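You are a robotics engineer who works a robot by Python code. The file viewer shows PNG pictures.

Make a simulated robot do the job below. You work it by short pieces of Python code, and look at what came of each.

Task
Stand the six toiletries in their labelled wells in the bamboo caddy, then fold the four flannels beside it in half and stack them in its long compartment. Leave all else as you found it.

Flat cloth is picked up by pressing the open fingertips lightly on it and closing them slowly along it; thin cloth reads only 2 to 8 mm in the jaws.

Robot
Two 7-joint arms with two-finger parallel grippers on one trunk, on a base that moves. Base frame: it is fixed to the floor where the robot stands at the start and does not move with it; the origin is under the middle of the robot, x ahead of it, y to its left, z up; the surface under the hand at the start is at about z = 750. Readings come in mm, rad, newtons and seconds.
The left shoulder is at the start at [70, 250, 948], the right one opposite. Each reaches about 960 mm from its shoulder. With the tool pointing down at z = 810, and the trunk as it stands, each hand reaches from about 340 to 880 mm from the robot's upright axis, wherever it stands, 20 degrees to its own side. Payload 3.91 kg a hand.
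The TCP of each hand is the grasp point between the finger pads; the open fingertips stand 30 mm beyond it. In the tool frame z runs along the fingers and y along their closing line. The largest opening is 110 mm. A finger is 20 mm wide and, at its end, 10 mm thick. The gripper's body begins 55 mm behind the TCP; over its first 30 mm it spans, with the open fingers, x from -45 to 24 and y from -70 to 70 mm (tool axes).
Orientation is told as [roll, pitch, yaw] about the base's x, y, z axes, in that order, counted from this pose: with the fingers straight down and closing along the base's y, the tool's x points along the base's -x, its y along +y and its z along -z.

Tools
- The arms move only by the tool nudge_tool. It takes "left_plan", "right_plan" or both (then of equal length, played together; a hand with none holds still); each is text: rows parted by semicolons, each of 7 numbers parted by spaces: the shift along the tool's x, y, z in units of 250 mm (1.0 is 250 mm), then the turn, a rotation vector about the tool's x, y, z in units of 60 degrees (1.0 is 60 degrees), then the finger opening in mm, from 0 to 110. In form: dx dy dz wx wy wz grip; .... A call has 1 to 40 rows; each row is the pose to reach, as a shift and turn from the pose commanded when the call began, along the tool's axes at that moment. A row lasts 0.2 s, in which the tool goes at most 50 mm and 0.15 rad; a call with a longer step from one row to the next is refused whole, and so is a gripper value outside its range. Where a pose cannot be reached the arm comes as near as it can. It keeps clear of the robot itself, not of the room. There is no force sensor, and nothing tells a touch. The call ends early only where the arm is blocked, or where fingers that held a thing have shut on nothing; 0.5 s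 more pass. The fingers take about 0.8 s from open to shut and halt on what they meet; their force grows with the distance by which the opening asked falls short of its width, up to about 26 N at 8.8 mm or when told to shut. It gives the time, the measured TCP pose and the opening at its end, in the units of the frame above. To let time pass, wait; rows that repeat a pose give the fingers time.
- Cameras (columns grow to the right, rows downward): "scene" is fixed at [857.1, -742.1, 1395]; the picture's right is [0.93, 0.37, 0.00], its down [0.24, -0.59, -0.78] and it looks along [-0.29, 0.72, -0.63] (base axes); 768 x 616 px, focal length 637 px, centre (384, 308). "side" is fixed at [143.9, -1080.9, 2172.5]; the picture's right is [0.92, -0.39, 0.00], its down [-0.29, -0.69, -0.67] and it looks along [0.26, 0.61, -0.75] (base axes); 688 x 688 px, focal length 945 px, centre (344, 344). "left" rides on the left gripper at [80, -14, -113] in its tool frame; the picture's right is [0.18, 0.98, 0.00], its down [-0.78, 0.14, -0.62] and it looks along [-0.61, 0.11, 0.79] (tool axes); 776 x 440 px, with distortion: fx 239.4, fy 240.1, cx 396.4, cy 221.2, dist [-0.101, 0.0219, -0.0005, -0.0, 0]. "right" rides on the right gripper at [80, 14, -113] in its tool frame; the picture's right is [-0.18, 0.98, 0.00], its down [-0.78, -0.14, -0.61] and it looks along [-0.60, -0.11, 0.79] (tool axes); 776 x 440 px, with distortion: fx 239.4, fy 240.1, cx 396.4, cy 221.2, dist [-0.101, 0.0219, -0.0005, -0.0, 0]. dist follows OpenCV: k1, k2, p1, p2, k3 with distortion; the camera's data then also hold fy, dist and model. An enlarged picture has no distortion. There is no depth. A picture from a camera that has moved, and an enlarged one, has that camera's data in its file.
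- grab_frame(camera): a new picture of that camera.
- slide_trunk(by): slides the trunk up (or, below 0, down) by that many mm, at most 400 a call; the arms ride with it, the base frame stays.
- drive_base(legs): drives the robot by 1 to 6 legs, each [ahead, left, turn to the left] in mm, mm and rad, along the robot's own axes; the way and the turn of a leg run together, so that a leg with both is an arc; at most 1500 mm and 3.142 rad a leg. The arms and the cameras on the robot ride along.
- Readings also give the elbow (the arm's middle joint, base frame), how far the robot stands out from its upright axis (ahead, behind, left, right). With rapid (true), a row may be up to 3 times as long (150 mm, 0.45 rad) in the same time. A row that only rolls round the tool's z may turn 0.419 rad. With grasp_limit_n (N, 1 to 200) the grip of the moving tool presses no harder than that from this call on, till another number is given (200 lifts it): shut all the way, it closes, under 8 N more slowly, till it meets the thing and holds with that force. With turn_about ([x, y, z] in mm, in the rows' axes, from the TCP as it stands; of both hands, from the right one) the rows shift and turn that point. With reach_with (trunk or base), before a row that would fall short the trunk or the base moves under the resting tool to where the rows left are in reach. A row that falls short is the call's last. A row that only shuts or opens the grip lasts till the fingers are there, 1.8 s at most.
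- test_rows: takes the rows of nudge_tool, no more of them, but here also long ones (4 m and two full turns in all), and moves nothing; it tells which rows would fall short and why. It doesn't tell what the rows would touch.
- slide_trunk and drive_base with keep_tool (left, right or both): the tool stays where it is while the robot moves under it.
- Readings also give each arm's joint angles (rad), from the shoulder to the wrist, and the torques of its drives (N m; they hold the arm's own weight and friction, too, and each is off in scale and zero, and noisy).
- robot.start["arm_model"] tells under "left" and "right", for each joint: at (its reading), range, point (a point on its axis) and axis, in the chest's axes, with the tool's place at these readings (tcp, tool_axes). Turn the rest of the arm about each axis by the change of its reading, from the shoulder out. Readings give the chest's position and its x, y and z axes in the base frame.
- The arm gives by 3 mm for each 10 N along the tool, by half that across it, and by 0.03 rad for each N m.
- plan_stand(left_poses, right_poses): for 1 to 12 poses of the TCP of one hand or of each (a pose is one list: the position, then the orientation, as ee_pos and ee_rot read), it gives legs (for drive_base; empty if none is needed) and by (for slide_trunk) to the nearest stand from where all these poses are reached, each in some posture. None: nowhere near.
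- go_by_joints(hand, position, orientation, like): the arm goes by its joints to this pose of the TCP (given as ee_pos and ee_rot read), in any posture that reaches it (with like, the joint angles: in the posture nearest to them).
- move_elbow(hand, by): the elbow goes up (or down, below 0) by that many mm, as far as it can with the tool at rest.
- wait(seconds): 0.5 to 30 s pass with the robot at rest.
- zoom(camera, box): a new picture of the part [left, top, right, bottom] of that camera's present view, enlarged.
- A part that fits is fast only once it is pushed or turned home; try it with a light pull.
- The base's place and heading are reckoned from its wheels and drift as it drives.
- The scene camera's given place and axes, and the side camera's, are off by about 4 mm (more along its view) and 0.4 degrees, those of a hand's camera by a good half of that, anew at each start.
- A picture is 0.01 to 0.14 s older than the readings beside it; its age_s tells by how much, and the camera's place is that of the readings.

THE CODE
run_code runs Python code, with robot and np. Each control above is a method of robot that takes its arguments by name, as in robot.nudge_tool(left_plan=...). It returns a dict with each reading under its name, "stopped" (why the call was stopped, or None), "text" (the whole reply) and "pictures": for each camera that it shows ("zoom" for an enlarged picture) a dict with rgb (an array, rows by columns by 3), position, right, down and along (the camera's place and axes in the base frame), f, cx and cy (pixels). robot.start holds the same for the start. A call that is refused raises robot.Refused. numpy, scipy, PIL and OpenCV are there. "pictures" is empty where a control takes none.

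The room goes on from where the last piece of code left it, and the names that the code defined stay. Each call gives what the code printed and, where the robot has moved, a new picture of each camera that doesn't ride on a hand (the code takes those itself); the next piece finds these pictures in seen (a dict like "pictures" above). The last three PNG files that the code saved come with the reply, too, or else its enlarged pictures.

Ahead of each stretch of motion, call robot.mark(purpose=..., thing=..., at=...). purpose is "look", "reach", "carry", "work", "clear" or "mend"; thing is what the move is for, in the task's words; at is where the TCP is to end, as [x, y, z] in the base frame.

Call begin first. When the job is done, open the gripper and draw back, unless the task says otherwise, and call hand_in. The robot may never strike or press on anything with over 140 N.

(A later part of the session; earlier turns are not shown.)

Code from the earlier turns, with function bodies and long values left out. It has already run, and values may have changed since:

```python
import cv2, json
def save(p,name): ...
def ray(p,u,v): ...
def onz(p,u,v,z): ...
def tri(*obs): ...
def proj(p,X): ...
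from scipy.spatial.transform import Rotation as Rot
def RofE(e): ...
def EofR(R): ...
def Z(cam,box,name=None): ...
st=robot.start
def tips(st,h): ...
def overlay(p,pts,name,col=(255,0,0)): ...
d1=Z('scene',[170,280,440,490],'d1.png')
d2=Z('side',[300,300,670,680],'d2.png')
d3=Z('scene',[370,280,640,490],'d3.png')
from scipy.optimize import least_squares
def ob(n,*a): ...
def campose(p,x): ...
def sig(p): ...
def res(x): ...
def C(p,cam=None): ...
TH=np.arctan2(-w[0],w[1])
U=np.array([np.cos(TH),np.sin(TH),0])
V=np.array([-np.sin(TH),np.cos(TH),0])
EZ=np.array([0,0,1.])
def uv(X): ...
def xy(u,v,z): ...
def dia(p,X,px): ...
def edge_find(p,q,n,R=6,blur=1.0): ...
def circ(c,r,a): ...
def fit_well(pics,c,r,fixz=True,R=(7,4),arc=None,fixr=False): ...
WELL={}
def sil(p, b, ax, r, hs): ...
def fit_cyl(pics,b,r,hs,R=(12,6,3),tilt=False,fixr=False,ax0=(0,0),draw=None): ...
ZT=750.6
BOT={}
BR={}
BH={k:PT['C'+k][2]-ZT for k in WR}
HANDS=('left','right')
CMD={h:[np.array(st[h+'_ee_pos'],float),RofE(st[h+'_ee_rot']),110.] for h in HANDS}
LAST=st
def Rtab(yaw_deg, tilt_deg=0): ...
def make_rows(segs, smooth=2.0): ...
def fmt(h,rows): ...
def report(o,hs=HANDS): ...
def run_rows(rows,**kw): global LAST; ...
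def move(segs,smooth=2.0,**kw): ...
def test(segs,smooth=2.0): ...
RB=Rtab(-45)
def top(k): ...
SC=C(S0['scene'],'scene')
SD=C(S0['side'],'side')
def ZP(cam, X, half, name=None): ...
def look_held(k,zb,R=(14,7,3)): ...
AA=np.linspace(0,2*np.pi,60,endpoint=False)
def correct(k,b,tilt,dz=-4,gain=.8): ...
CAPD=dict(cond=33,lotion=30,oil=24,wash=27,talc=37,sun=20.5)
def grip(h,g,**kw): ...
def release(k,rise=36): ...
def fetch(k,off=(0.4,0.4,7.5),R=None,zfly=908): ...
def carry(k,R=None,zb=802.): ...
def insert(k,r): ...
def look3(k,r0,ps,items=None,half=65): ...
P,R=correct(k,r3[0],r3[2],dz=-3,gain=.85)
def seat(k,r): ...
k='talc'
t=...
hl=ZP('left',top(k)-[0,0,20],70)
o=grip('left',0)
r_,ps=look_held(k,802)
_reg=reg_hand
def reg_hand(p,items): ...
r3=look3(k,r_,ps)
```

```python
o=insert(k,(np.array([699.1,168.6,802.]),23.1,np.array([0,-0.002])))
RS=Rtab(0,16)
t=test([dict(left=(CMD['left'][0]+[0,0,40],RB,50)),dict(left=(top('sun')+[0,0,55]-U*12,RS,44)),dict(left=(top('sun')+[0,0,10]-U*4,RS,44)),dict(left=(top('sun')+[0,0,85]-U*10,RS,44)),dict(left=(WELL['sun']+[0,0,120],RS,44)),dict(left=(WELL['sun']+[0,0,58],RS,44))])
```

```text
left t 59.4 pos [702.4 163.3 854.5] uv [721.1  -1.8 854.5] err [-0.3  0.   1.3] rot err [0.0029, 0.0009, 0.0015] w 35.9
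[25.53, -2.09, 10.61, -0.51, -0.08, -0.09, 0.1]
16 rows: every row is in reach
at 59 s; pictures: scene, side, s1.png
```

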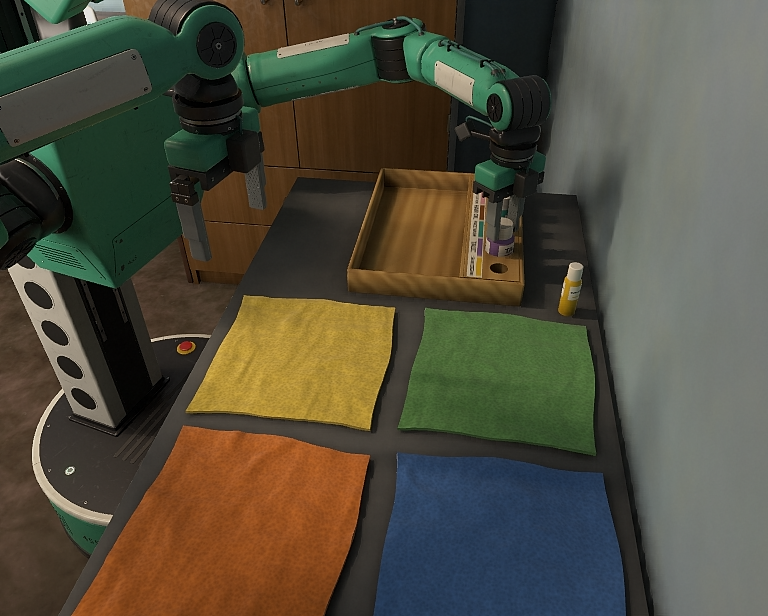

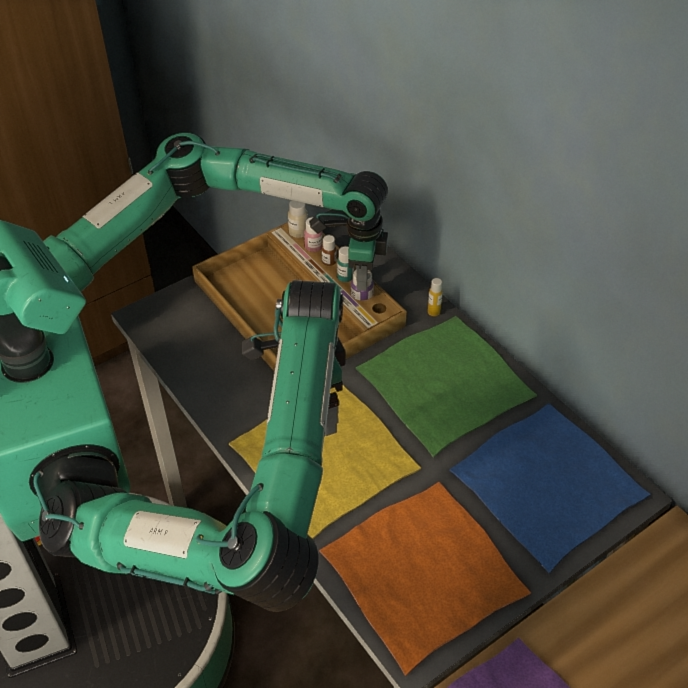

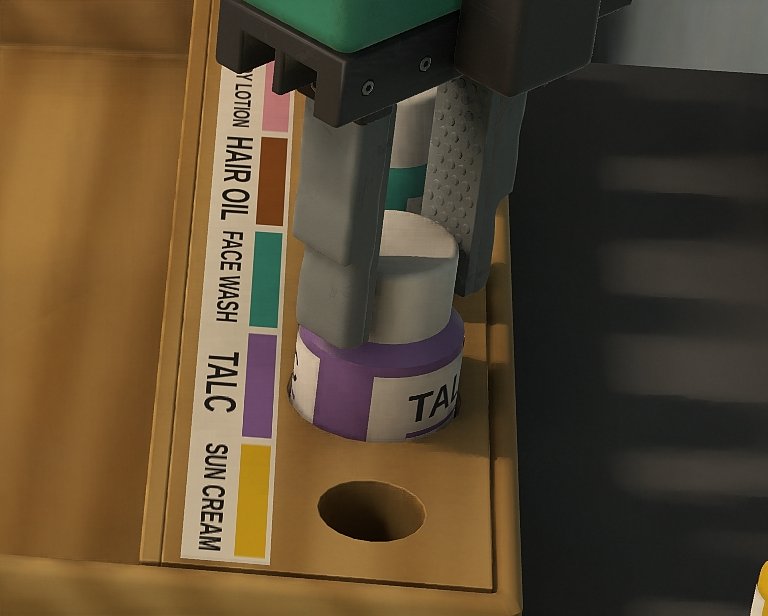

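```python
P=CMD['left'][0].copy()
robot.mark(purpose='clear',thing='talc bottle',at=(P+[0,0,40]).round().tolist())
move([dict(left=(P,None,50),n=2),dict(left=(P+[0,0,40],None,50),v=30)],smooth=1)
k='sun'
gp=top(k)+EZ*5.7-U*5.5+[1.3,-3.3,0];ax=RS[:,2]
robot.mark(purpose='reach',thing='sun cream bottle',at=gp.round().tolist())
o=move([dict(left=(P+[0,0,46]+U*15-V*20,None,50)),dict(left=(gp-ax*50-U*10+V*10,RS,44)),dict(left=(gp-ax*34,None,44),v=25)])
hl=ZP('left',top(k)-[0,0,20],60);overlay(hl,np.r_[circ(top(k),CAPD[k]/2,AA[::3]),circ(BOT[k],BR[k],AA[::3])],'h0.png')
s1=ZP('scene',top(k),60);overlay(s1,tips(o,'left'),'s1.png')
s2=ZP('side',top(k),58);overlay(s2,tips(o,'left'),'s2.png')
rr=fit_cyl([hl],BOT[k]-[-1,3,4],BR[k],np.arange(4,52,1.),R=(12,6,3),fixr=True);print(rr,rr[0]-BOT[k])
```

```text
left t 61.0 pos [702.3 163.7 893.9] uv [721.1  -1.3 893.9] err [-0.4  0.4  0.7] rot err [0.0039, 0.0026, 0.0015] w 49.7
left t 63.5 pos [818.1  88.9 878.9] uv [ 816.7 -100.7  878.9] err [-0.1 -0.1  1.5] rot err [-0.0031, 0.0006, 0.0023] w 44.0
(array([831.5,  91.5, 746.6]), np.float64(13.068691418623832), array([-0.,  0.]), np.float64(0.49596564760712897)) [ 0.2 -4.3 -4. ]
at 63 s; pictures: scene, side, h0.png, s1.png, s2.png
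```

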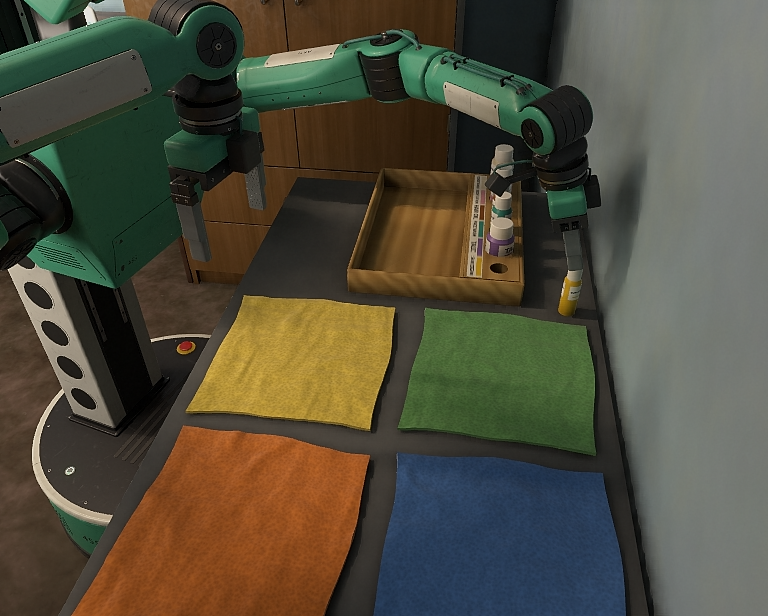

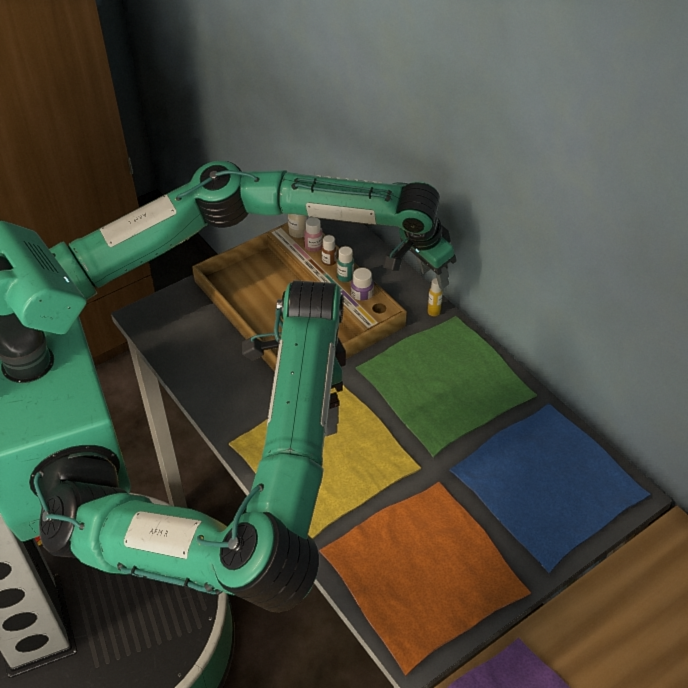

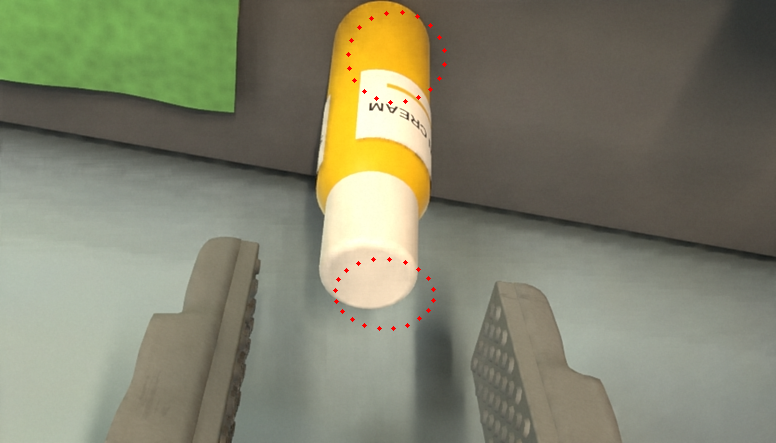

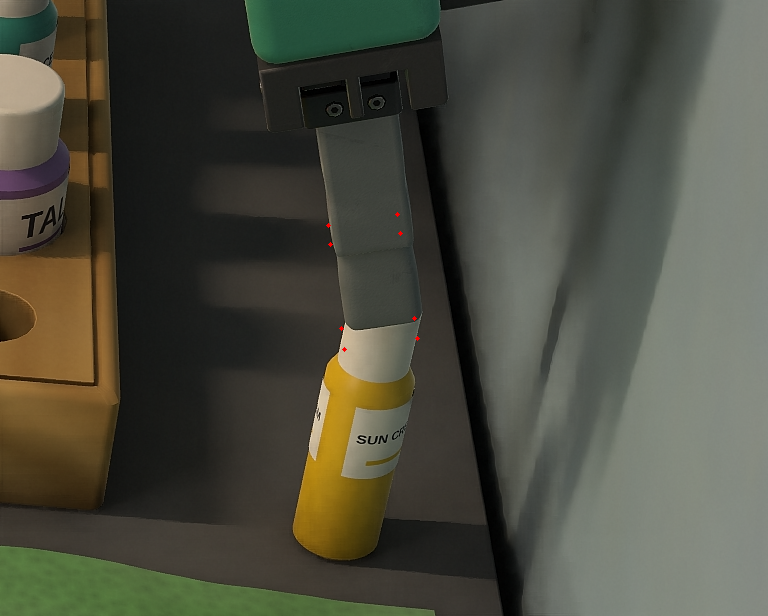

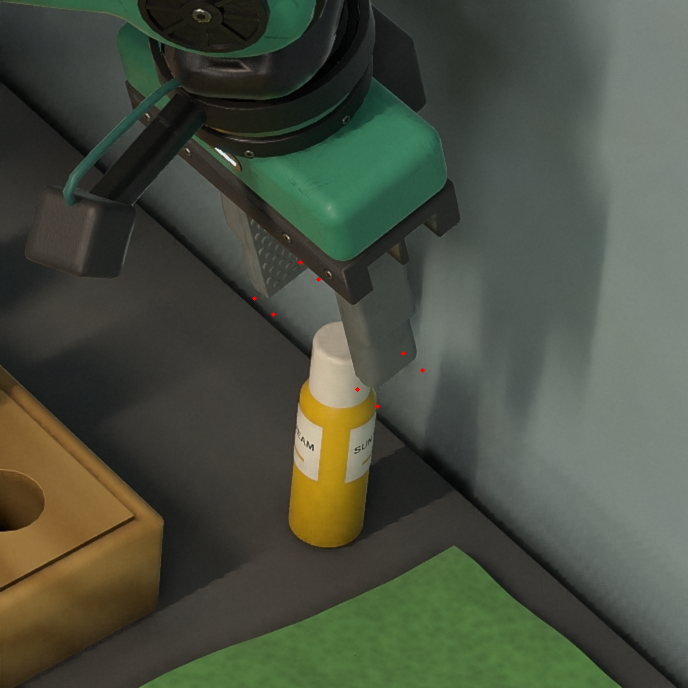

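```python
gp=gp+[-1.0,-0.7,-0.5]
o=move([dict(left=(gp,None,None),v=22)],smooth=1.5)
o=grip('left',0);assert abs(o['left_gripper_width']-CAPD[k])<4
hov=gp+np.r_[(WELL[k]-BOT[k])[:2],802-ZT]+[0.7,0.3,0]
robot.mark(purpose='carry',thing='sun cream bottle',at=(hov-[0,0,45]).round().tolist())
o=move([dict(left=(gp+[0,0,45]-U*3,None,None),v=30),dict(left=(gp-U*25+[0,0,72],None,None),v=35),dict(left=(hov+U*20-V*8+[0,0,18],None,None),v=35),dict(left=(hov+[0,0,9],None,None),v=25),dict(left=(hov,None,None),v=14)])
Wc=WELL[k];ps=[ZP('scene',Wc+[0,0,30],52),ZP('side',Wc+[0,0,30],58)]
r_=fit_cyl(ps,np.r_[Wc[:2],802],BR[k],np.arange(4,BH[k]-36,1.5),R=(14,7,3),tilt=True,fixr=True,draw='fit0.png');print(r_,Wc-r_[0])
r3=look3(k,r_,ps,items=[('sun',TH+np.radians(np.linspace(125,235,24)))])
```

```text
left t 64.8 pos [826.4  90.1 845. ] uv [ 825.1 -101.4  845. ] err [ 0.1 -0.4  0.8] rot err [-0.0031, 0.0006, 0.0023] w 44.0
left t 66.6 pos [826.5  89.3 844.9] uv [ 825.  -102.2  844.9] err [ 0.2 -1.2  0.7] rot err [-0.0001, 0.0002, 0.0011] w 20.2
left t 68.8 pos [708.5 106.2 896.4] uv [714.  -58.7 896.4] err [-0.4  0.2  0.8] rot err [-0.0019, -0.0002, 0.0026] w 20.0
(array([713.4, 109.4, 802. ]), np.float64(13.070862191127567), array([0., 0.]), np.float64(0.4975198545497514)) [-0.1  1.6 -6.4]
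hand reg [1.13, -0.14, 0.74] [-0.0, -0.0, -0.0] res 0.14
3 views [713.42, 109.83, 802.0] r 13.04 tilt [0.0011, 0.0063] res 0.51 to well [-0.16, 1.1, -6.44]
at 69 s; pictures: scene, side, fit0.png, h.png
```

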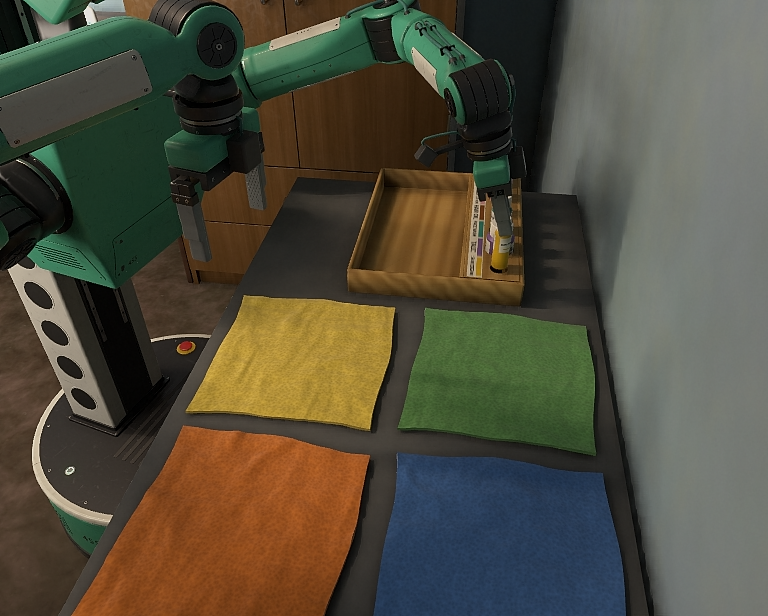

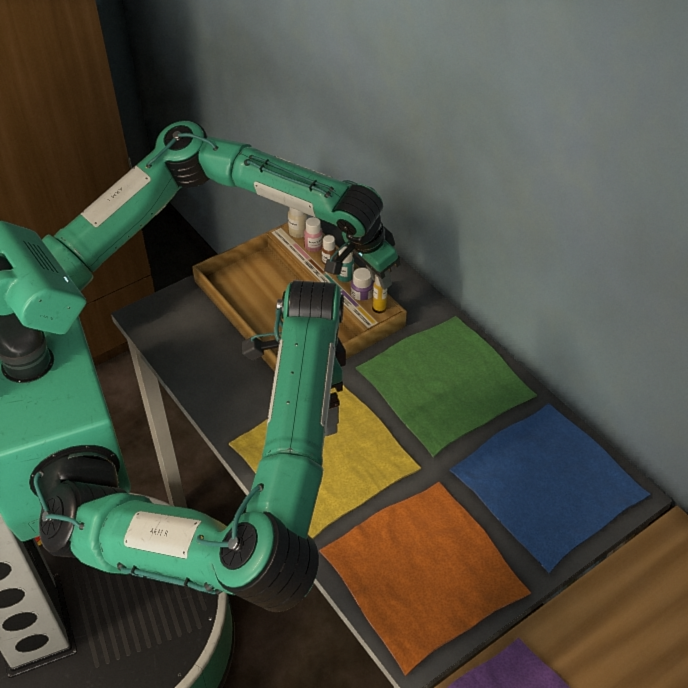

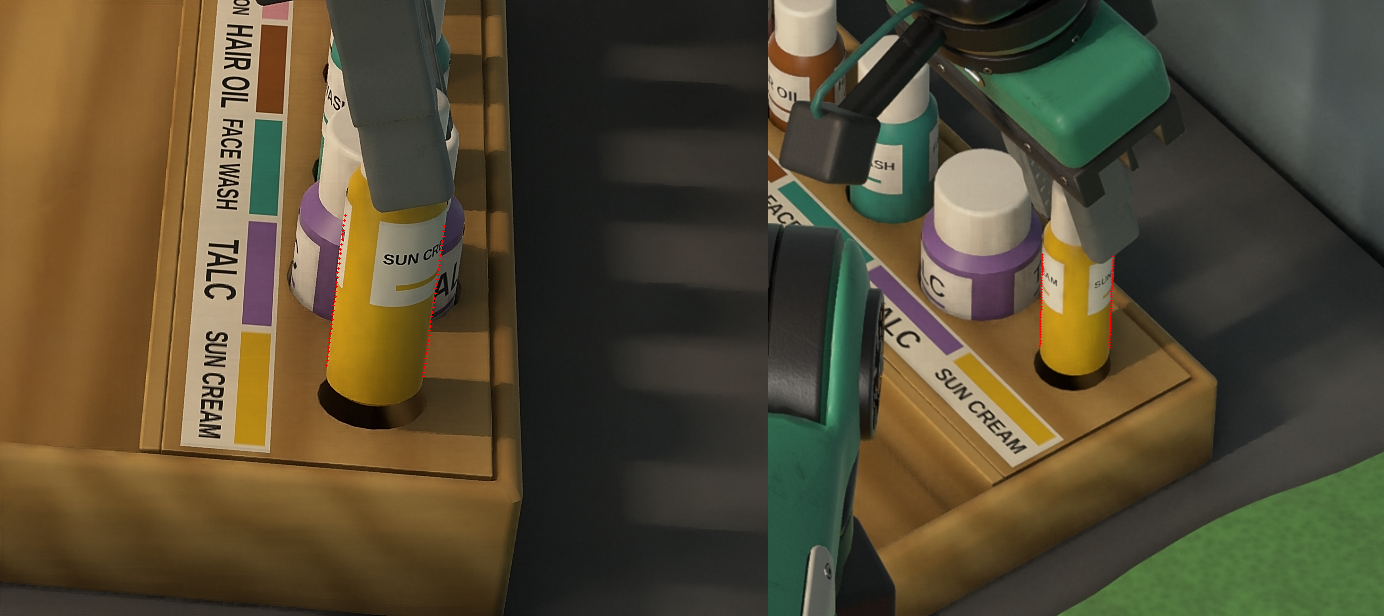

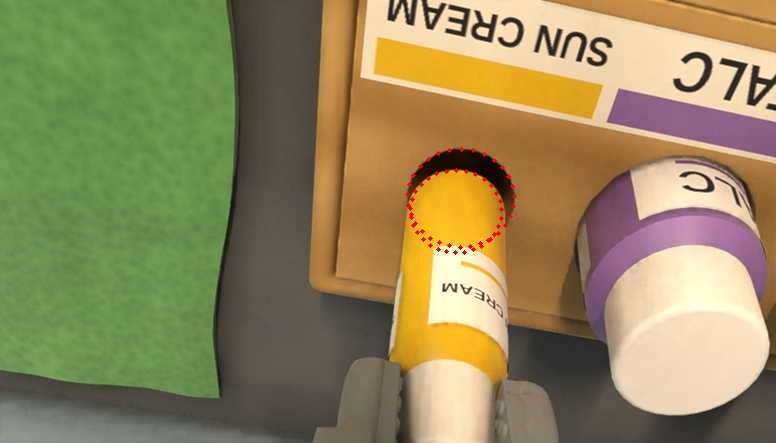

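```python
o=insert(k,(np.array([713.4,109.7,802.]),13.05,np.array([0.001,0.005])))
s2=ZP('side',WELL['oil']+[0,0,10],80,'s2.png')
```

```text
left t 70.5 pos [708.4 107.2 851.3] uv [714.1 -57.7 851.3] err [-0.3  0.3  1.7] rot err [-0.0045, -0.0015, 0.0026] w 20.0
[24.07, -1.12, 9.69, -0.64, 0.02, 0.08, 0.1]
at 71 s; pictures: scene, side, s1.png, s2.png
```

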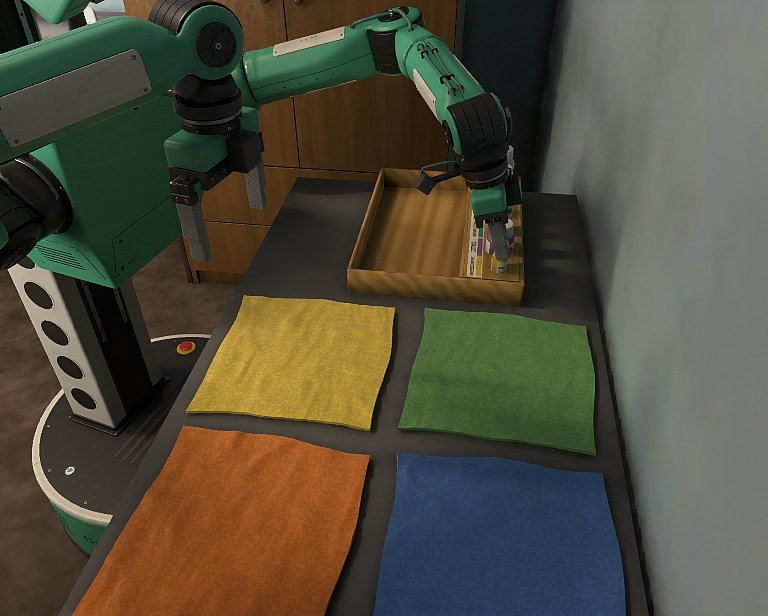

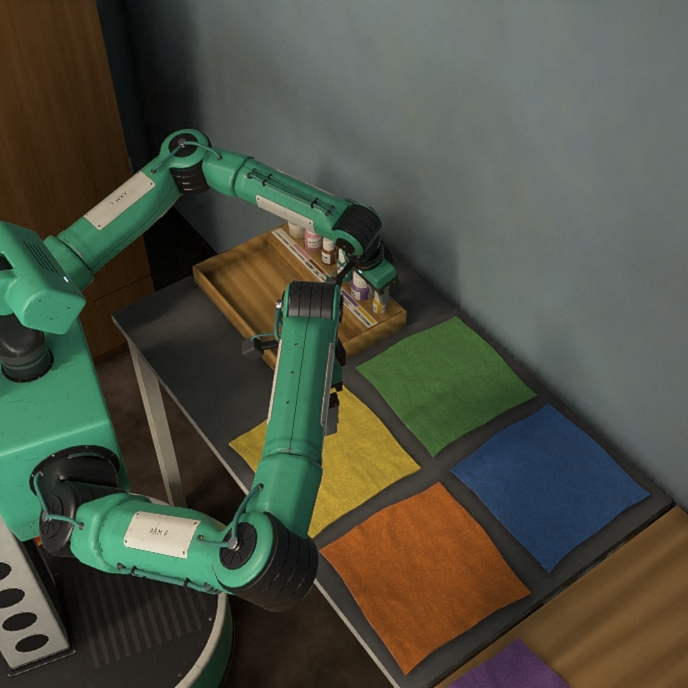

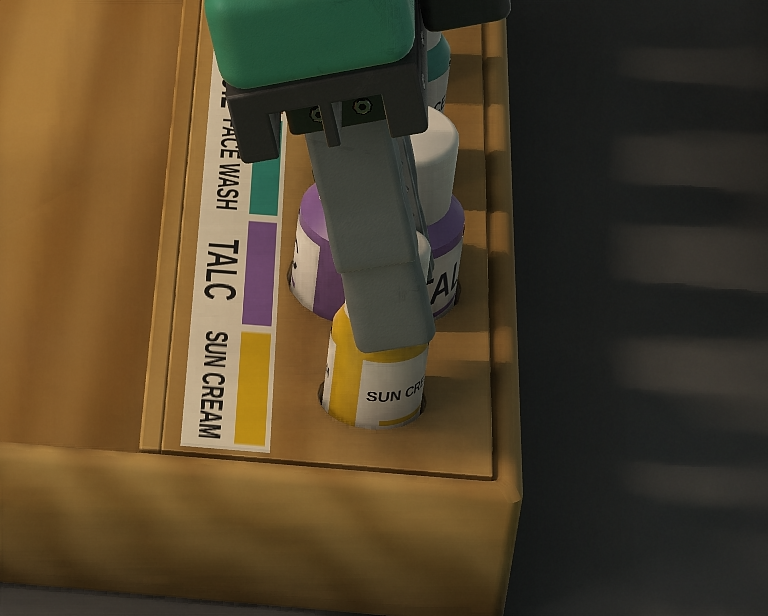

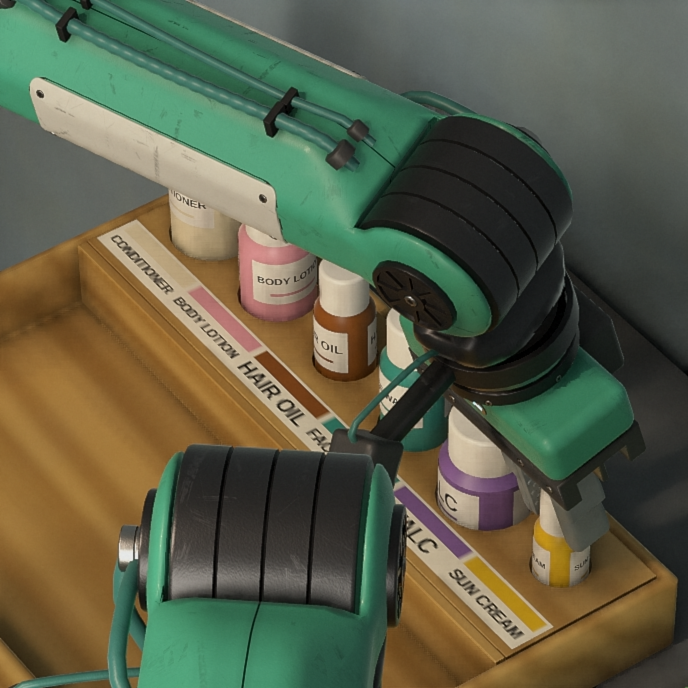

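```python
rp=C(robot.grab_frame(camera='right')['pictures']['right'],'right')
g1=C(Z('side',[400,440,688,688],'g1.png'));g2=C(Z('right',[0,0,400,300],'g2.png'));g3=C(Z('side',[0,280,400,688],'g3.png'))
print('purple corner',uv(tri((SD,518,640),(rp,242,232))[0]))
for z in (750,700):
    print(z,[uv(onz(rp,u,v,z)).round().tolist() for u,v in[(50,0),(120,80),(180,150),(0,238),(100,280),(205,335)]])
print(robot.plan_stand.__doc__)
```

```text
purple corner [ 485.  -724.9  756.5]
750 [[96.0, -665.0, 750.0], [174.0, -685.0, 750.0], [293.0, -697.0, 750.0], [261.0, -1314.0, 750.0], [450.0, -1308.0, 750.0], [811.0, -1284.0, 750.0]]
700 [[67.0, -714.0, 700.0], [156.0, -736.0, 700.0], [290.0, -750.0, 700.0], [254.0, -1445.0, 700.0], [467.0, -1439.0, 700.0], [874.0, -1411.0, 700.0]]
None
at 71 s; pictures: g1.png, g2.png, g3.png
```

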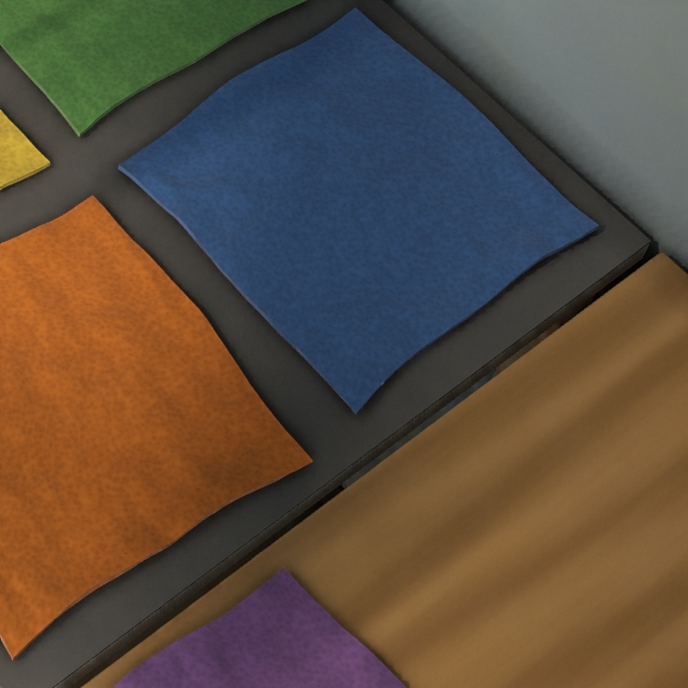

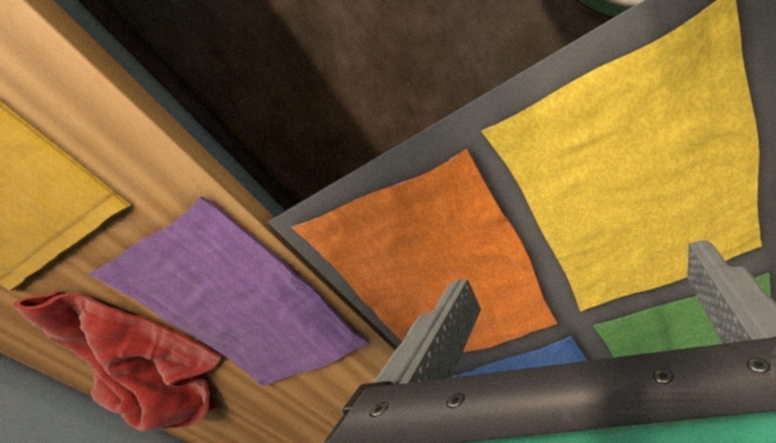

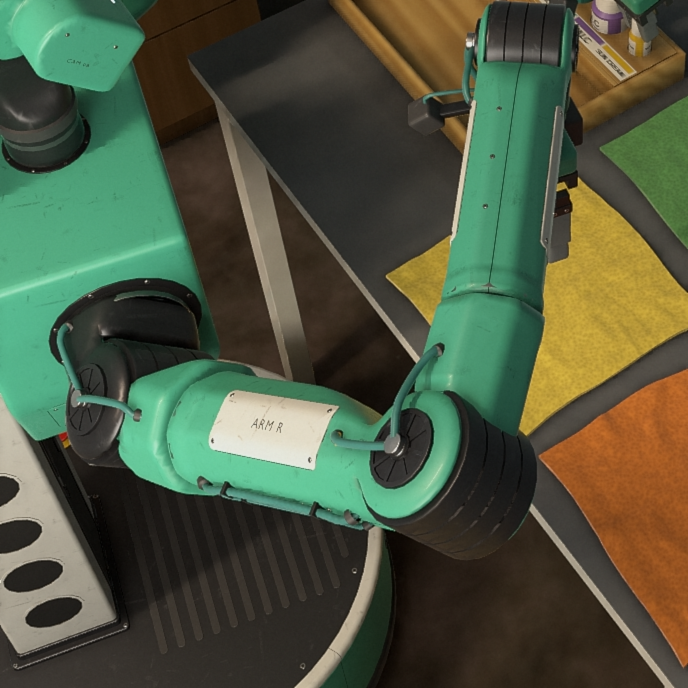

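```python
def ony(p,u,v,y):
    o,d=ray(p,u,v);return o+d*(y-o[1])/d[1]
for y in(-130,-160):
    print(y,ony(g3,215,345,y),ony(g3,183,235,y),ony(SC,118,287,y),ony(SC,182,236,y))
from scipy.ndimage import label
def topview(p,u0,u1,v0,v1,z,s=2):
    us=np.arange(u1,u0,-1/s);vs=np.arange(v1,v0,-1/s);UU,VV=np.meshgrid(us,vs,indexing='ij')
    X=UU[...,None]*U+VV[...,None]*V+z*EZ;q=proj(p,X.reshape(-1,3)).reshape(*UU.shape,2).astype(np.float32)
    return cv2.remap(np.ascontiguousarray(p['rgb']).astype(np.uint8),q[...,0],q[...,1],cv2.INTER_LINEAR),UU,VV
FL={}
for nm,p,box in[('yellow',C(d1),(295,585,-402,-115)),('green',C(d3),(585,875,-402,-118)),('orange',C(d2),(295,585,-690,-402)),('blue',C(d2),(585,875,-690,-400))]:
    im,UU,VV=topview(p,*box,758.8);hsv=cv2.cvtColor(im,cv2.COLOR_RGB2HSV);m=(hsv[...,1]>85)&(hsv[...,2]>50)
    lb,n=label(m);m=lb==lb[m.shape[0]//2,m.shape[1]//2]
    cu,cv_=UU[m].mean(),VV[m].mean();E=[]
    for dv in np.arange(-110,111,10):
        j=np.argmin(abs(VV[0]-cv_-dv));uu=UU[m[:,j],j];E.append((dv,uu.min(),uu.max()))
    E=np.array(E);pf=np.polyfit(E[:,0],E[:,1:].mean(1),1);FL[nm]=(pf[1],cv_,pf[0])
    print(nm,round(cu,1),round(cv_,1),'mid',pf.round(3).tolist(),'width',(E[:,2]-E[:,1]).mean().round(1),'area',m.sum()/4,'mid at +-95',np.interp([-95,0,95],E[:,0],E[:,1:].mean(1)))
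RF=Rtab(-90);RL=Rtab(-90,28)
LP=[np.r_[xy(u,v+95,785),EofR(RF)].tolist() for u,v,_ in FL.values()]+[np.r_[xy(645,185,900),EofR(RF)].tolist(),np.r_[xy(520,185,800),EofR(RL)].tolist()]
RP=[np.r_[xy(u,v-95,785),EofR(RF)].tolist() for u,v,_ in FL.values()]+[np.r_[xy(645,-5,900),EofR(RF)].tolist(),np.r_[xy(520,-5,800),EofR(RL)].tolist()]
ps_=robot.plan_stand(left_poses=LP,right_poses=RP);print({a:b for a,b in ps_.items() if a!='pictures'} if ps_ else ps_)
```

```text
-130 [ 143.4 -130.   831.1] [ 145.4 -130.  1010.5] [ 138.5 -130.   771.2] [ 297.8 -130.   905.9]
-160 [ 143.4 -160.   873.4] [ 145.3 -160.  1047.1] [ 173.9 -160.   801.9] [ 325.4 -160.   930. ]
yellow 439.1 -259.4 mid [0.003, 439.533] width 249.9 area 63658.25 mid at +-95 [438.  440.8 438. ]
green 728.9 -255.6 mid [0.059, 729.337] width 248.4 area 62520.75 mid at +-95 [722.8 730.5 733. ]
orange 439.8 -542.0 mid [0.078, 440.185] width 252.5 area 63750.25 mid at +-95 [431.6 441.8 445.9]
blue 729.5 -537.6 mid [0.008, 729.587] width 249.0 area 62346.5 mid at +-95 [727.8 731.2 728.4]
{'stopped': None, 'text': 'legs: [[225.0, -75.0, 0.0]]\nby: 300.0', 'legs': [[225.0, -75.0, 0.0]], 'by': 300.0}
at 71 s; pictures: scene, side
```

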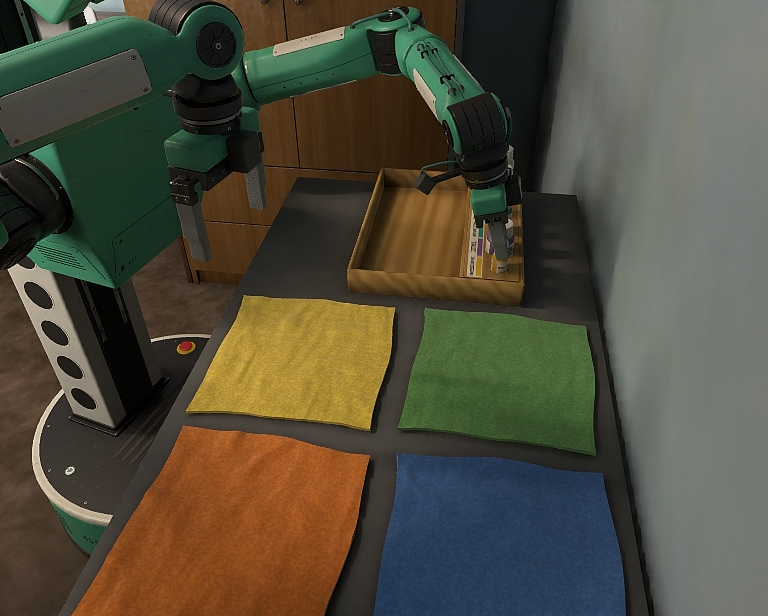

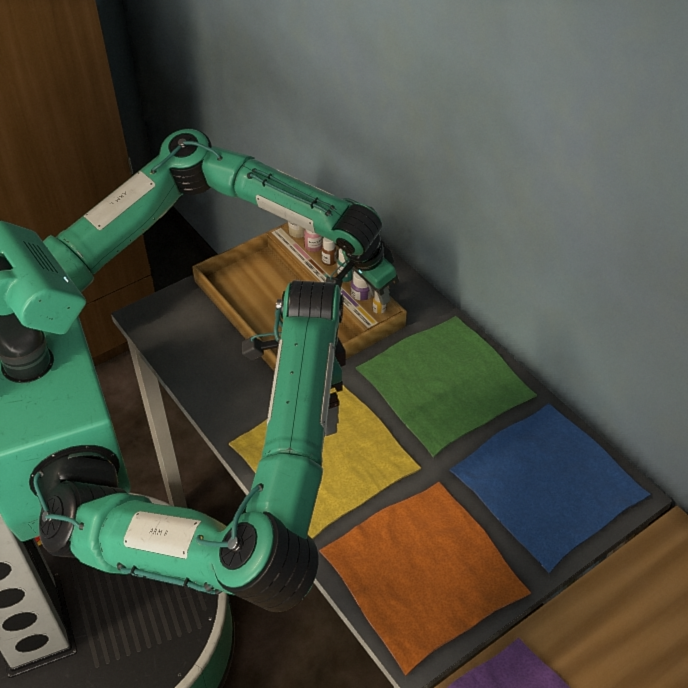

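```python
AM=st['arm_model']
def fk(h,q):
    m=AM[h];R=np.eye(3);t=np.zeros(3);pts=[]
    for i in range(7):
        p=np.array(m['point'][i]);a=np.array(m['axis'][i]);a/=np.linalg.norm(a);pts.append(R@p+t)
        Q=Rot.from_rotvec(a*(q[i]-m['at'][i])).as_matrix();t=R@(p-Q@p)+t;R=R@Q
    return R@np.array(m['tcp'])+t,R@np.array(m['tool_axes']).T,np.array(pts)
def ik(h,P,R,q0,stand,dz=0):
    u0,v0,hd=stand;Rc=Rot.from_rotvec(EZ*(TH+np.radians(hd))).as_matrix();Pc=xy(u0,v0,947.5+dz)+Rc@[3,0,0]
    P_=Rc.T@(P-Pc);R_=Rc.T@R;rg=np.array(AM[h]['range'])
    def f(q):
        p,r,pts=fk(h,q);return np.r_[p-P_,300*Rot.from_matrix(r@R_.T).as_rotvec(),.5*(q-q0),.01*(pts[3,2]-(pts[1,2]+pts[5,2])/2-40)]
    s=least_squares(f,np.clip(q0,rg[:,0]+.06,rg[:,1]-.06),bounds=(rg[:,0]+.05,rg[:,1]-.05))
    p,r,pts=fk(h,s.x);return s.x,np.linalg.norm(s.fun[:6]),pts@Rc.T+Pc,np.linalg.norm(pts[5]-pts[1])
def segd(a,b):
    t=np.linspace(0,1,15)[:,None];A=np.r_[a[1]+t*(a[3]-a[1]),a[3]+t*(a[5]-a[3])];B=np.r_[b[1]+t*(b[3]-b[1]),b[3]+t*(b[5]-b[3])]
    return np.linalg.norm(A[:,None]-B[None],axis=2).min()
m=AM['left'];pp=np.array(m['point']);print(np.linalg.norm(pp[3]-pp[1]),np.linalg.norm(pp[5]-pp[3]))
cases=[(n,u,v,785,RF) for n,(u,v,_) in FL.items()]+[('blueup',700,-538,930,RF),('cad0',650,90,940,RF),('cad1',520,90,800,RL)]
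for stand in[(80,-230,0),(95,-240,0),(90,-200,-5)]:
    print(stand)
    for n,u,v,z,R in cases:
        o={h:ik(h,xy(u,v+s*95,z),R,np.array(AM[h]['at'])+[0,0,0,0,0,0,-1.3*s],stand) for h,s in(('left',1),('right',-1))}
        print('  ',n,[(h[0],round(o[h][1],1),round(o[h][3]),o[h][0].round(1).tolist(),uv(o[h][2][3]).round().tolist()) for h in HANDS],round(segd(o['left'][2],o['right'][2])))
```

```text
400.4381725060687 370.5802747044154
(80, -230, 0)
   yellow [('l', np.float64(0.0), 344, [1.7, 0.5, -1.6, 2.3, 1.7, -1.5, 0.2], [503.0, 199.0, 1004.0]), ('r', np.float64(0.0), 317, [1.8, 0.7, -1.7, 2.4, -1.5, 1.5, 0.1], [463.0, -723.0, 1009.0])] 190
   green [('l', np.float64(0.0), 608, [1.7, 0.4, -1.7, 1.4, 1.7, -1.5, -0.5], [525.0, 148.0, 1003.0]), ('r', np.float64(0.0), 594, [1.7, 0.5, -1.8, 1.5, -1.4, 1.5, -0.6], [509.0, -646.0, 1009.0])] 190
   orange [('l', np.float64(0.0), 551, [1.7, -0.2, -1.6, 1.7, 1.7, -1.5, 0.3], [531.0, -89.0, 1004.0]), ('r', np.float64(0.0), 331, [2.1, 1.6, -2.0, 2.4, -1.5, 1.6, -0.8], [162.0, -880.0, 946.0])] 190
   blue [('l', np.float64(1.4), 741, [1.6, -0.4, -1.6, 0.7, 1.6, -1.6, -0.6], [518.0, -137.0, 966.0]), ('r', np.float64(0.0), 600, [1.8, 0.9, -1.9, 1.5, -1.4, 1.5, -1.1], [396.0, -790.0, 1009.0])] 191
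   blueup [('l', np.float64(0.0), 739, [1.9, -0.4, -1.7, 0.7, 1.9, -1.7, -0.5], [498.0, -136.0, 1068.0]), ('r', np.float64(0.0), 596, [2.1, 0.9, -2.0, 1.5, -1.3, 1.7, -1.1], [367.0, -791.0, 1077.0])] 190
   cad0 [('l', np.float64(0.0), 557, [2.2, 1.0, -2.0, 1.6, 1.9, -1.7, -1.0], [327.0, 357.0, 1071.0]), ('r', np.float64(0.0), 713, [2.0, -0.3, -1.6, 0.9, -1.2, 1.7, -0.4], [497.0, -340.0, 1090.0])] 190
   cad1 [('l', np.float64(0.0), 327, [1.7, 1.6, -1.6, 2.4, 1.3, -1.3, -0.8], [145.0, 420.0, 947.0]), ('r', np.float64(0.0), 552, [1.7, -0.3, -1.6, 1.7, -1.9, 1.6, 0.3], [528.0, -361.0, 1006.0])] 190
(95, -240, 0)
   yellow [('l', np.float64(0.0), 327, [1.7, 0.5, -1.6, 2.4, 1.7, -1.5, 0.3], [514.0, 197.0, 1004.0]), ('r', np.float64(0.0), 308, [1.8, 0.7, -1.7, 2.4, -1.5, 1.5, 0.2], [487.0, -720.0, 1009.0])] 190
   green [('l', np.float64(0.0), 590, [1.7, 0.4, -1.7, 1.5, 1.7, -1.5, -0.5], [535.0, 153.0, 1003.0]), ('r', np.float64(0.0), 582, [1.7, 0.5, -1.8, 1.5, -1.4, 1.5, -0.5], [524.0, -657.0, 1009.0])] 190
   orange [('l', np.float64(0.0), 534, [1.7, -0.2, -1.6, 1.7, 1.7, -1.5, 0.3], [548.0, -94.0, 1004.0]), ('r', np.float64(0.0), 313, [2.0, 1.6, -1.9, 2.4, -1.5, 1.7, -0.8], [172.0, -891.0, 944.0])] 190
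   blue [('l', np.float64(0.0), 724, [1.7, -0.3, -1.8, 0.8, 1.9, -1.5, -0.5], [538.0, -127.0, 1000.0]), ('r', np.float64(0.0), 583, [1.8, 1.0, -1.9, 1.5, -1.4, 1.5, -1.0], [404.0, -806.0, 1009.0])] 190
   blueup [('l', np.float64(0.0), 722, [1.9, -0.3, -1.6, 0.8, 1.9, -1.7, -0.5], [521.0, -122.0, 1075.0]), ('r', np.float64(0.0), 580, [2.1, 1.0, -2.0, 1.5, -1.2, 1.7, -1.0], [375.0, -806.0, 1077.0])] 190
   cad0 [('l', np.float64(0.0), 547, [2.3, 1.1, -2.0, 1.7, 1.9, -1.7, -1.0], [327.0, 355.0, 1070.0]), ('r', np.float64(0.0), 710, [2.0, -0.3, -1.6, 0.9, -1.2, 1.7, -0.3], [510.0, -346.0, 1090.0])] 190
   cad1 [('l', np.float64(0.0), 319, [1.5, 1.7, -1.4, 2.4, 1.3, -1.2, -0.8], [136.0, 409.0, 953.0]), ('r', np.float64(0.0), 554, [1.7, -0.3, -1.6, 1.6, -1.9, 1.6, 0.4], [538.0, -358.0, 1006.0])] 190
(90, -200, -5)
   yellow [('l', np.float64(0.0), 332, [1.7, 0.5, -1.6, 2.4, 1.7, -1.5, 0.4], [550.0, 188.0, 1004.0]), ('r', np.float64(0.0), 319, [1.8, 0.7, -1.7, 2.4, -1.5, 1.5, 0.0], [429.0, -723.0, 1009.0])] 190
   green [('l', np.float64(0.0), 585, [1.7, 0.5, -1.7, 1.5, 1.7, -1.5, -0.4], [558.0, 167.0, 1003.0]), ('r', np.float64(0.0), 601, [1.7, 0.4, -1.8, 1.5, -1.4, 1.5, -0.6], [492.0, -633.0, 1009.0])] 190
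   orange [('l', np.float64(0.0), 555, [1.7, -0.2, -1.6, 1.6, 1.7, -1.5, 0.4], [553.0, -95.0, 1004.0]), ('r', np.float64(0.0), 354, [2.4, 1.5, -2.4, 2.3, -1.5, 1.6, -0.9], [141.0, -855.0, 970.0])] 190
   blue [('l', np.float64(0.0), 733, [1.7, -0.3, -1.8, 0.7, 1.9, -1.5, -0.5], [542.0, -124.0, 999.0]), ('r', np.float64(0.0), 618, [1.8, 0.8, -1.9, 1.4, -1.4, 1.5, -1.2], [385.0, -764.0, 1009.0])] 190
   blueup [('l', np.float64(0.0), 731, [1.9, -0.3, -1.7, 0.7, 1.9, -1.7, -0.4], [525.0, -120.0, 1074.0]), ('r', np.float64(0.0), 614, [2.1, 0.9, -1.9, 1.4, -1.3, 1.7, -1.2], [356.0, -765.0, 1078.0])] 190
   cad0 [('l', np.float64(0.0), 523, [2.3, 1.2, -2.1, 1.8, 1.9, -1.7, -0.9], [347.0, 388.0, 1067.0]), ('r', np.float64(0.0), 706, [2.0, -0.3, -1.6, 0.9, -1.2, 1.7, -0.4], [493.0, -338.0, 1090.0])] 190
   cad1 [('l', np.float64(6.3), 295, [1.6, 1.7, -1.5, 2.5, 1.3, -1.3, -0.7], [168.0, 443.0, 948.0]), ('r', np.float64(0.0), 537, [1.7, -0.3, -1.6, 1.7, -1.9, 1.6, 0.3], [523.0, -362.0, 1006.0])] 194
at 71 s; pictures: none, as the robot has not moved
```

```python
P=CMD['left'][0].copy()
robot.mark(purpose='clear',thing='sun cream bottle',at=(P+[0,0,70]-U*60).round().tolist())
o=move([dict(left=(P,None,34),n=2),dict(left=(P+[0,0,38]-U*10,None,34),v=30),dict(left=(P+[0,0,70]-U*60-V*10,None,48),v=40)],smooth=1)
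def rebase(o):
    global LAST
    for h in HANDS:
        P0=np.array(LAST[h+'_ee_pos']);Ra=RofE(LAST[h+'_ee_rot']);P1=np.array(o[h+'_ee_pos']);Rb=RofE(o[h+'_ee_rot']);Q=Rb@Ra.T
        CMD[h][0]=P1+Q@(CMD[h][0]-P0);CMD[h][1]=Q@CMD[h][1]
    LAST=o;report(o)
tgt=xy(92,-238,0)
robot.mark(purpose='reach',thing='green flannel',at=xy(735,-160,785).round().tolist())
o=robot.drive_base(legs=[[float(tgt[0]),float(tgt[1])-1,float(TH)]]);rebase(o)
print(o['text'])
```

```text
left t 72.4 pos [652.2  83.4 920.3] uv [654.  -68.1 920.3] err [-0.4 -0.1  0.7] rot err [0.0002, -0.0004, 0.002] w 48.2
left t 74.6 pos [780.1  39.3 920.2] uv [ 768.4 -140.2  920.2] err [-0.4 -0.1  0.7] rot err [0.0003, -0.0004, 0.002] w 48.2
right t 74.6 pos [ 651.8 -293.9 1030.6] uv [ 567.3 -435.2 1030.6] err [ 0.3 -0.9 -0.4] rot err [-0.0004, 0.0019, 0.0] w 110.0
time: 74.6
left_ee_pos: [780.1, 39.3, 920.2]
left_ee_rot: [0.005, -0.279, 0.455]
left_gripper_width: 48.2
left_joint angles: [1.957, 0.419, -1.705, 1.548, 1.646, -1.545, 1.344]
left_joint torques: [24.32, -0.74, 10.83, -1.65, -0.27, -0.03, 0.16]
left_elbow: [481.0, 290.1, 1086.0]
right_ee_pos: [651.8, -293.9, 1030.6]
right_ee_rot: [0.002, 0.002, 0.225]
right_gripper_width: 110.0
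right_joint angles: [2.421, 0.815, -1.85, 1.937, -0.916, 1.705, -2.058]
right_joint torques: [22.51, -8.67, 8.37, -5.7, 0.07, 0.13, 0.3]
right_elbow: [538.1, -642.9, 1160.9]
trunk travel left (down, up): [-383.0, 557.0]
robot x, y, heading: [162.3, -186.2, 0.226]
stands out: [680.0, 290.0, 470.0, 610.0]
chest position: [166.4, -187.6, 947.0]
chest axes: [[0.9748, 0.2231, -0.0042], [-0.2231, 0.9748, 0.0009], [0.0043, 0.0, 1.0]]
at 75 s; pictures: scene, side
```

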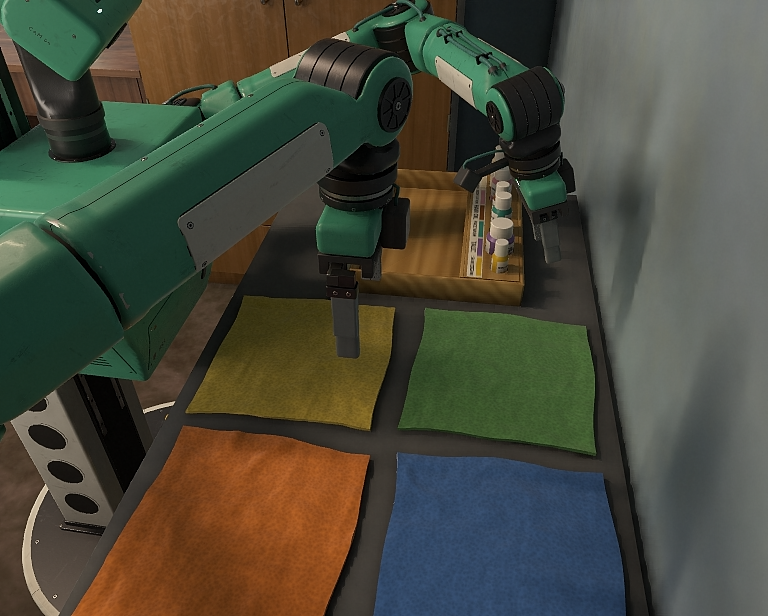

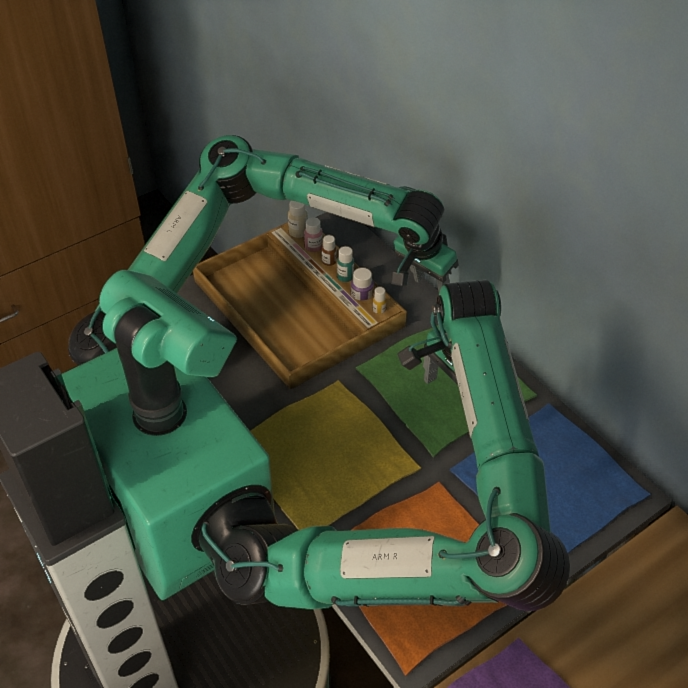

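```python
print(uv([162.3,-186.2,0]))
def both(u,v,z,R,g=None,sep=95,skew=0,**kw):
    return dict(left=(xy(u+skew*sep,v+sep,z),R,g),right=(xy(u-skew*sep,v-sep,z),R,g),**kw)
def tlong(ws):
    rows={h:np.array([np.r_[w[h][0],Rot.from_matrix(CMD[h][1].T@w[h][1]).as_rotvec(),48] for w in ws]) for h in HANDS}
    o=robot.test_rows(**{h+'_plan':fmt(h,r) for h,r in rows.items()});print(o['text'][:1200])
for n in('green','yellow','orange','blue'):
    u,v,sk=FL[n];print(n)
    pre=[both(729,-256,860,RF)] if n=='green' else [both(729,-256,900,RF),both(520,90,880,RL)]
    tlong(pre+[both(u,v,850,RF),both(u,v,783,RF),both(u,v,945,RF),both(620,-150,945,RF),both(648,90,945,RF),both(648,90,895,RF),both(520,90,800,RL),both(490,90,860,RL)])
```

```text
[ 115.4 -218.4    0. ]
green
left hand would fall short: row 9 (row 9: joint 4 at its end (1 is at the shoulder); short by 12.0 mm and 0.0 rad; the last pose is in reach with the trunk moved by -50.0 mm; with reach_with the robot looks for a place from which the rows are in reach)
yellow
left hand would fall short: row 3, 10 (row 3: joint 4 at its end (1 is at the shoulder); short by 290.0 mm and 0.436 rad; the last pose is in reach with the trunk moved by -50.0 mm; with reach_with the robot looks for a place from which the rows are in reach)
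orange
left hand would fall short: row 3, 10 (row 3: joint 4 at its end (1 is at the shoulder); short by 571.0 mm and 0.489 rad; the last pose is in reach with the trunk moved by -50.0 mm; with reach_with the robot looks for a place from which the rows are in reach)
right hand would fall short: row 3, 9 (row 3: joint 4 at its end (1 is at the shoulder); short by 222.0 mm and 0.192 rad; another posture of the arm reaches the last pose; with reach_with the robot looks for a place from which the rows are in reach)
blue
left hand would fall short: row 10 (row 10: joint 4 at its end (1 is at the shoulder); short by 12.0 mm and 0.0 rad; the last pose is in reach with the trunk moved by -50.0 mm; with reach_with the robot looks for a place from which the rows are in reach)
at 75 s; pictures: scene, side
```

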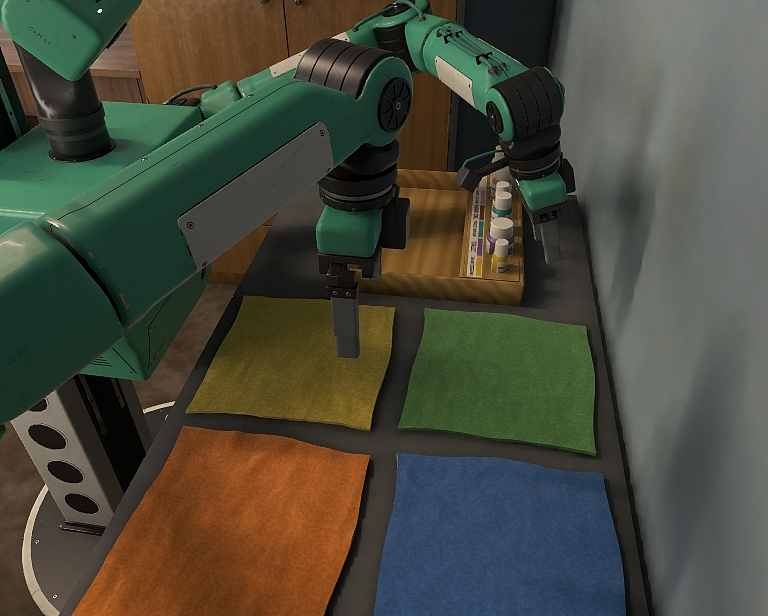

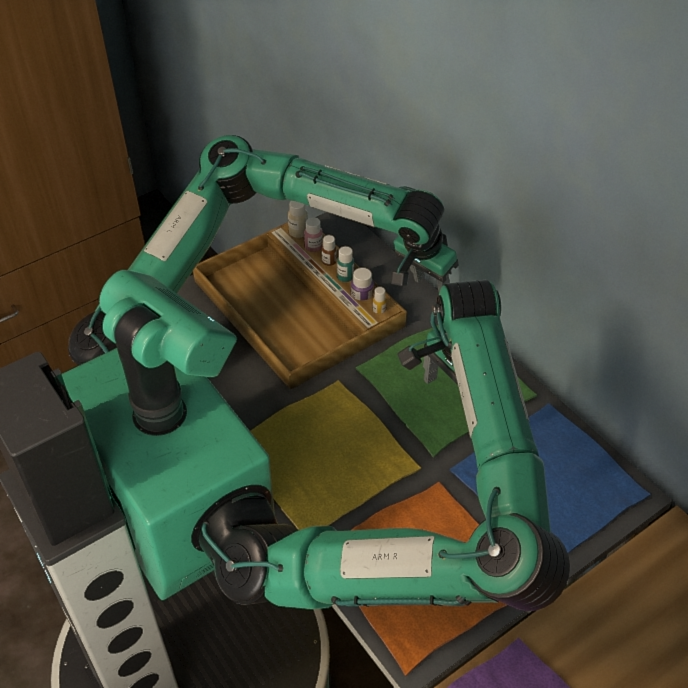

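```python
robot.mark(purpose='reach',thing='green flannel',at=xy(735,-160,785).round().tolist())
o=robot.drive_base(legs=[[-27,-24,0.005]]);rebase(o)
print(o['robot x, y, heading'],uv(o['robot x, y, heading']))
RL=Rtab(-90,25)
for n in('green','yellow','orange','blue'):
    u,v,sk=FL[n];print(n)
    pre=[both(729,-256,860,RF)] if n=='green' else [both(729,-256,900,RF),both(520,90,880,RL),both(540,-150,880,RF)]
    if n=='orange': pre+=[both(510,-420,870,RF)]
    tlong(pre+[both(u,v,850,RF),both(u,v,783,RF),both(u,v,925,RF),both(max(u,520),v+60,945,RF),both(620,-150,945,RF),both(648,90,945,RF),both(648,90,895,RF),both(515,90,800,RL),both(500,90,860,RL)])
```

```text
left t 76.0 pos [758.4  14.2 920.2] uv [ 741.5 -159.7  920.2] err [-0.4 -0.1  0.7] rot err [0.0003, -0.0004, 0.002] w 48.2
right t 76.0 pos [ 631.7 -319.8 1030.8] uv [ 541.8 -455.9 1030.8] err [ 0.3 -0.9 -0.4] rot err [-0.0005, 0.0019, 0.0] w 110.0
[141.0, -214.7, 0.229] [  88.1 -241.3    0.2]
green
every row is in reach
yellow
every row is in reach
orange
every row is in reach
blue
every row is in reach
at 76 s; pictures: scene, side
```

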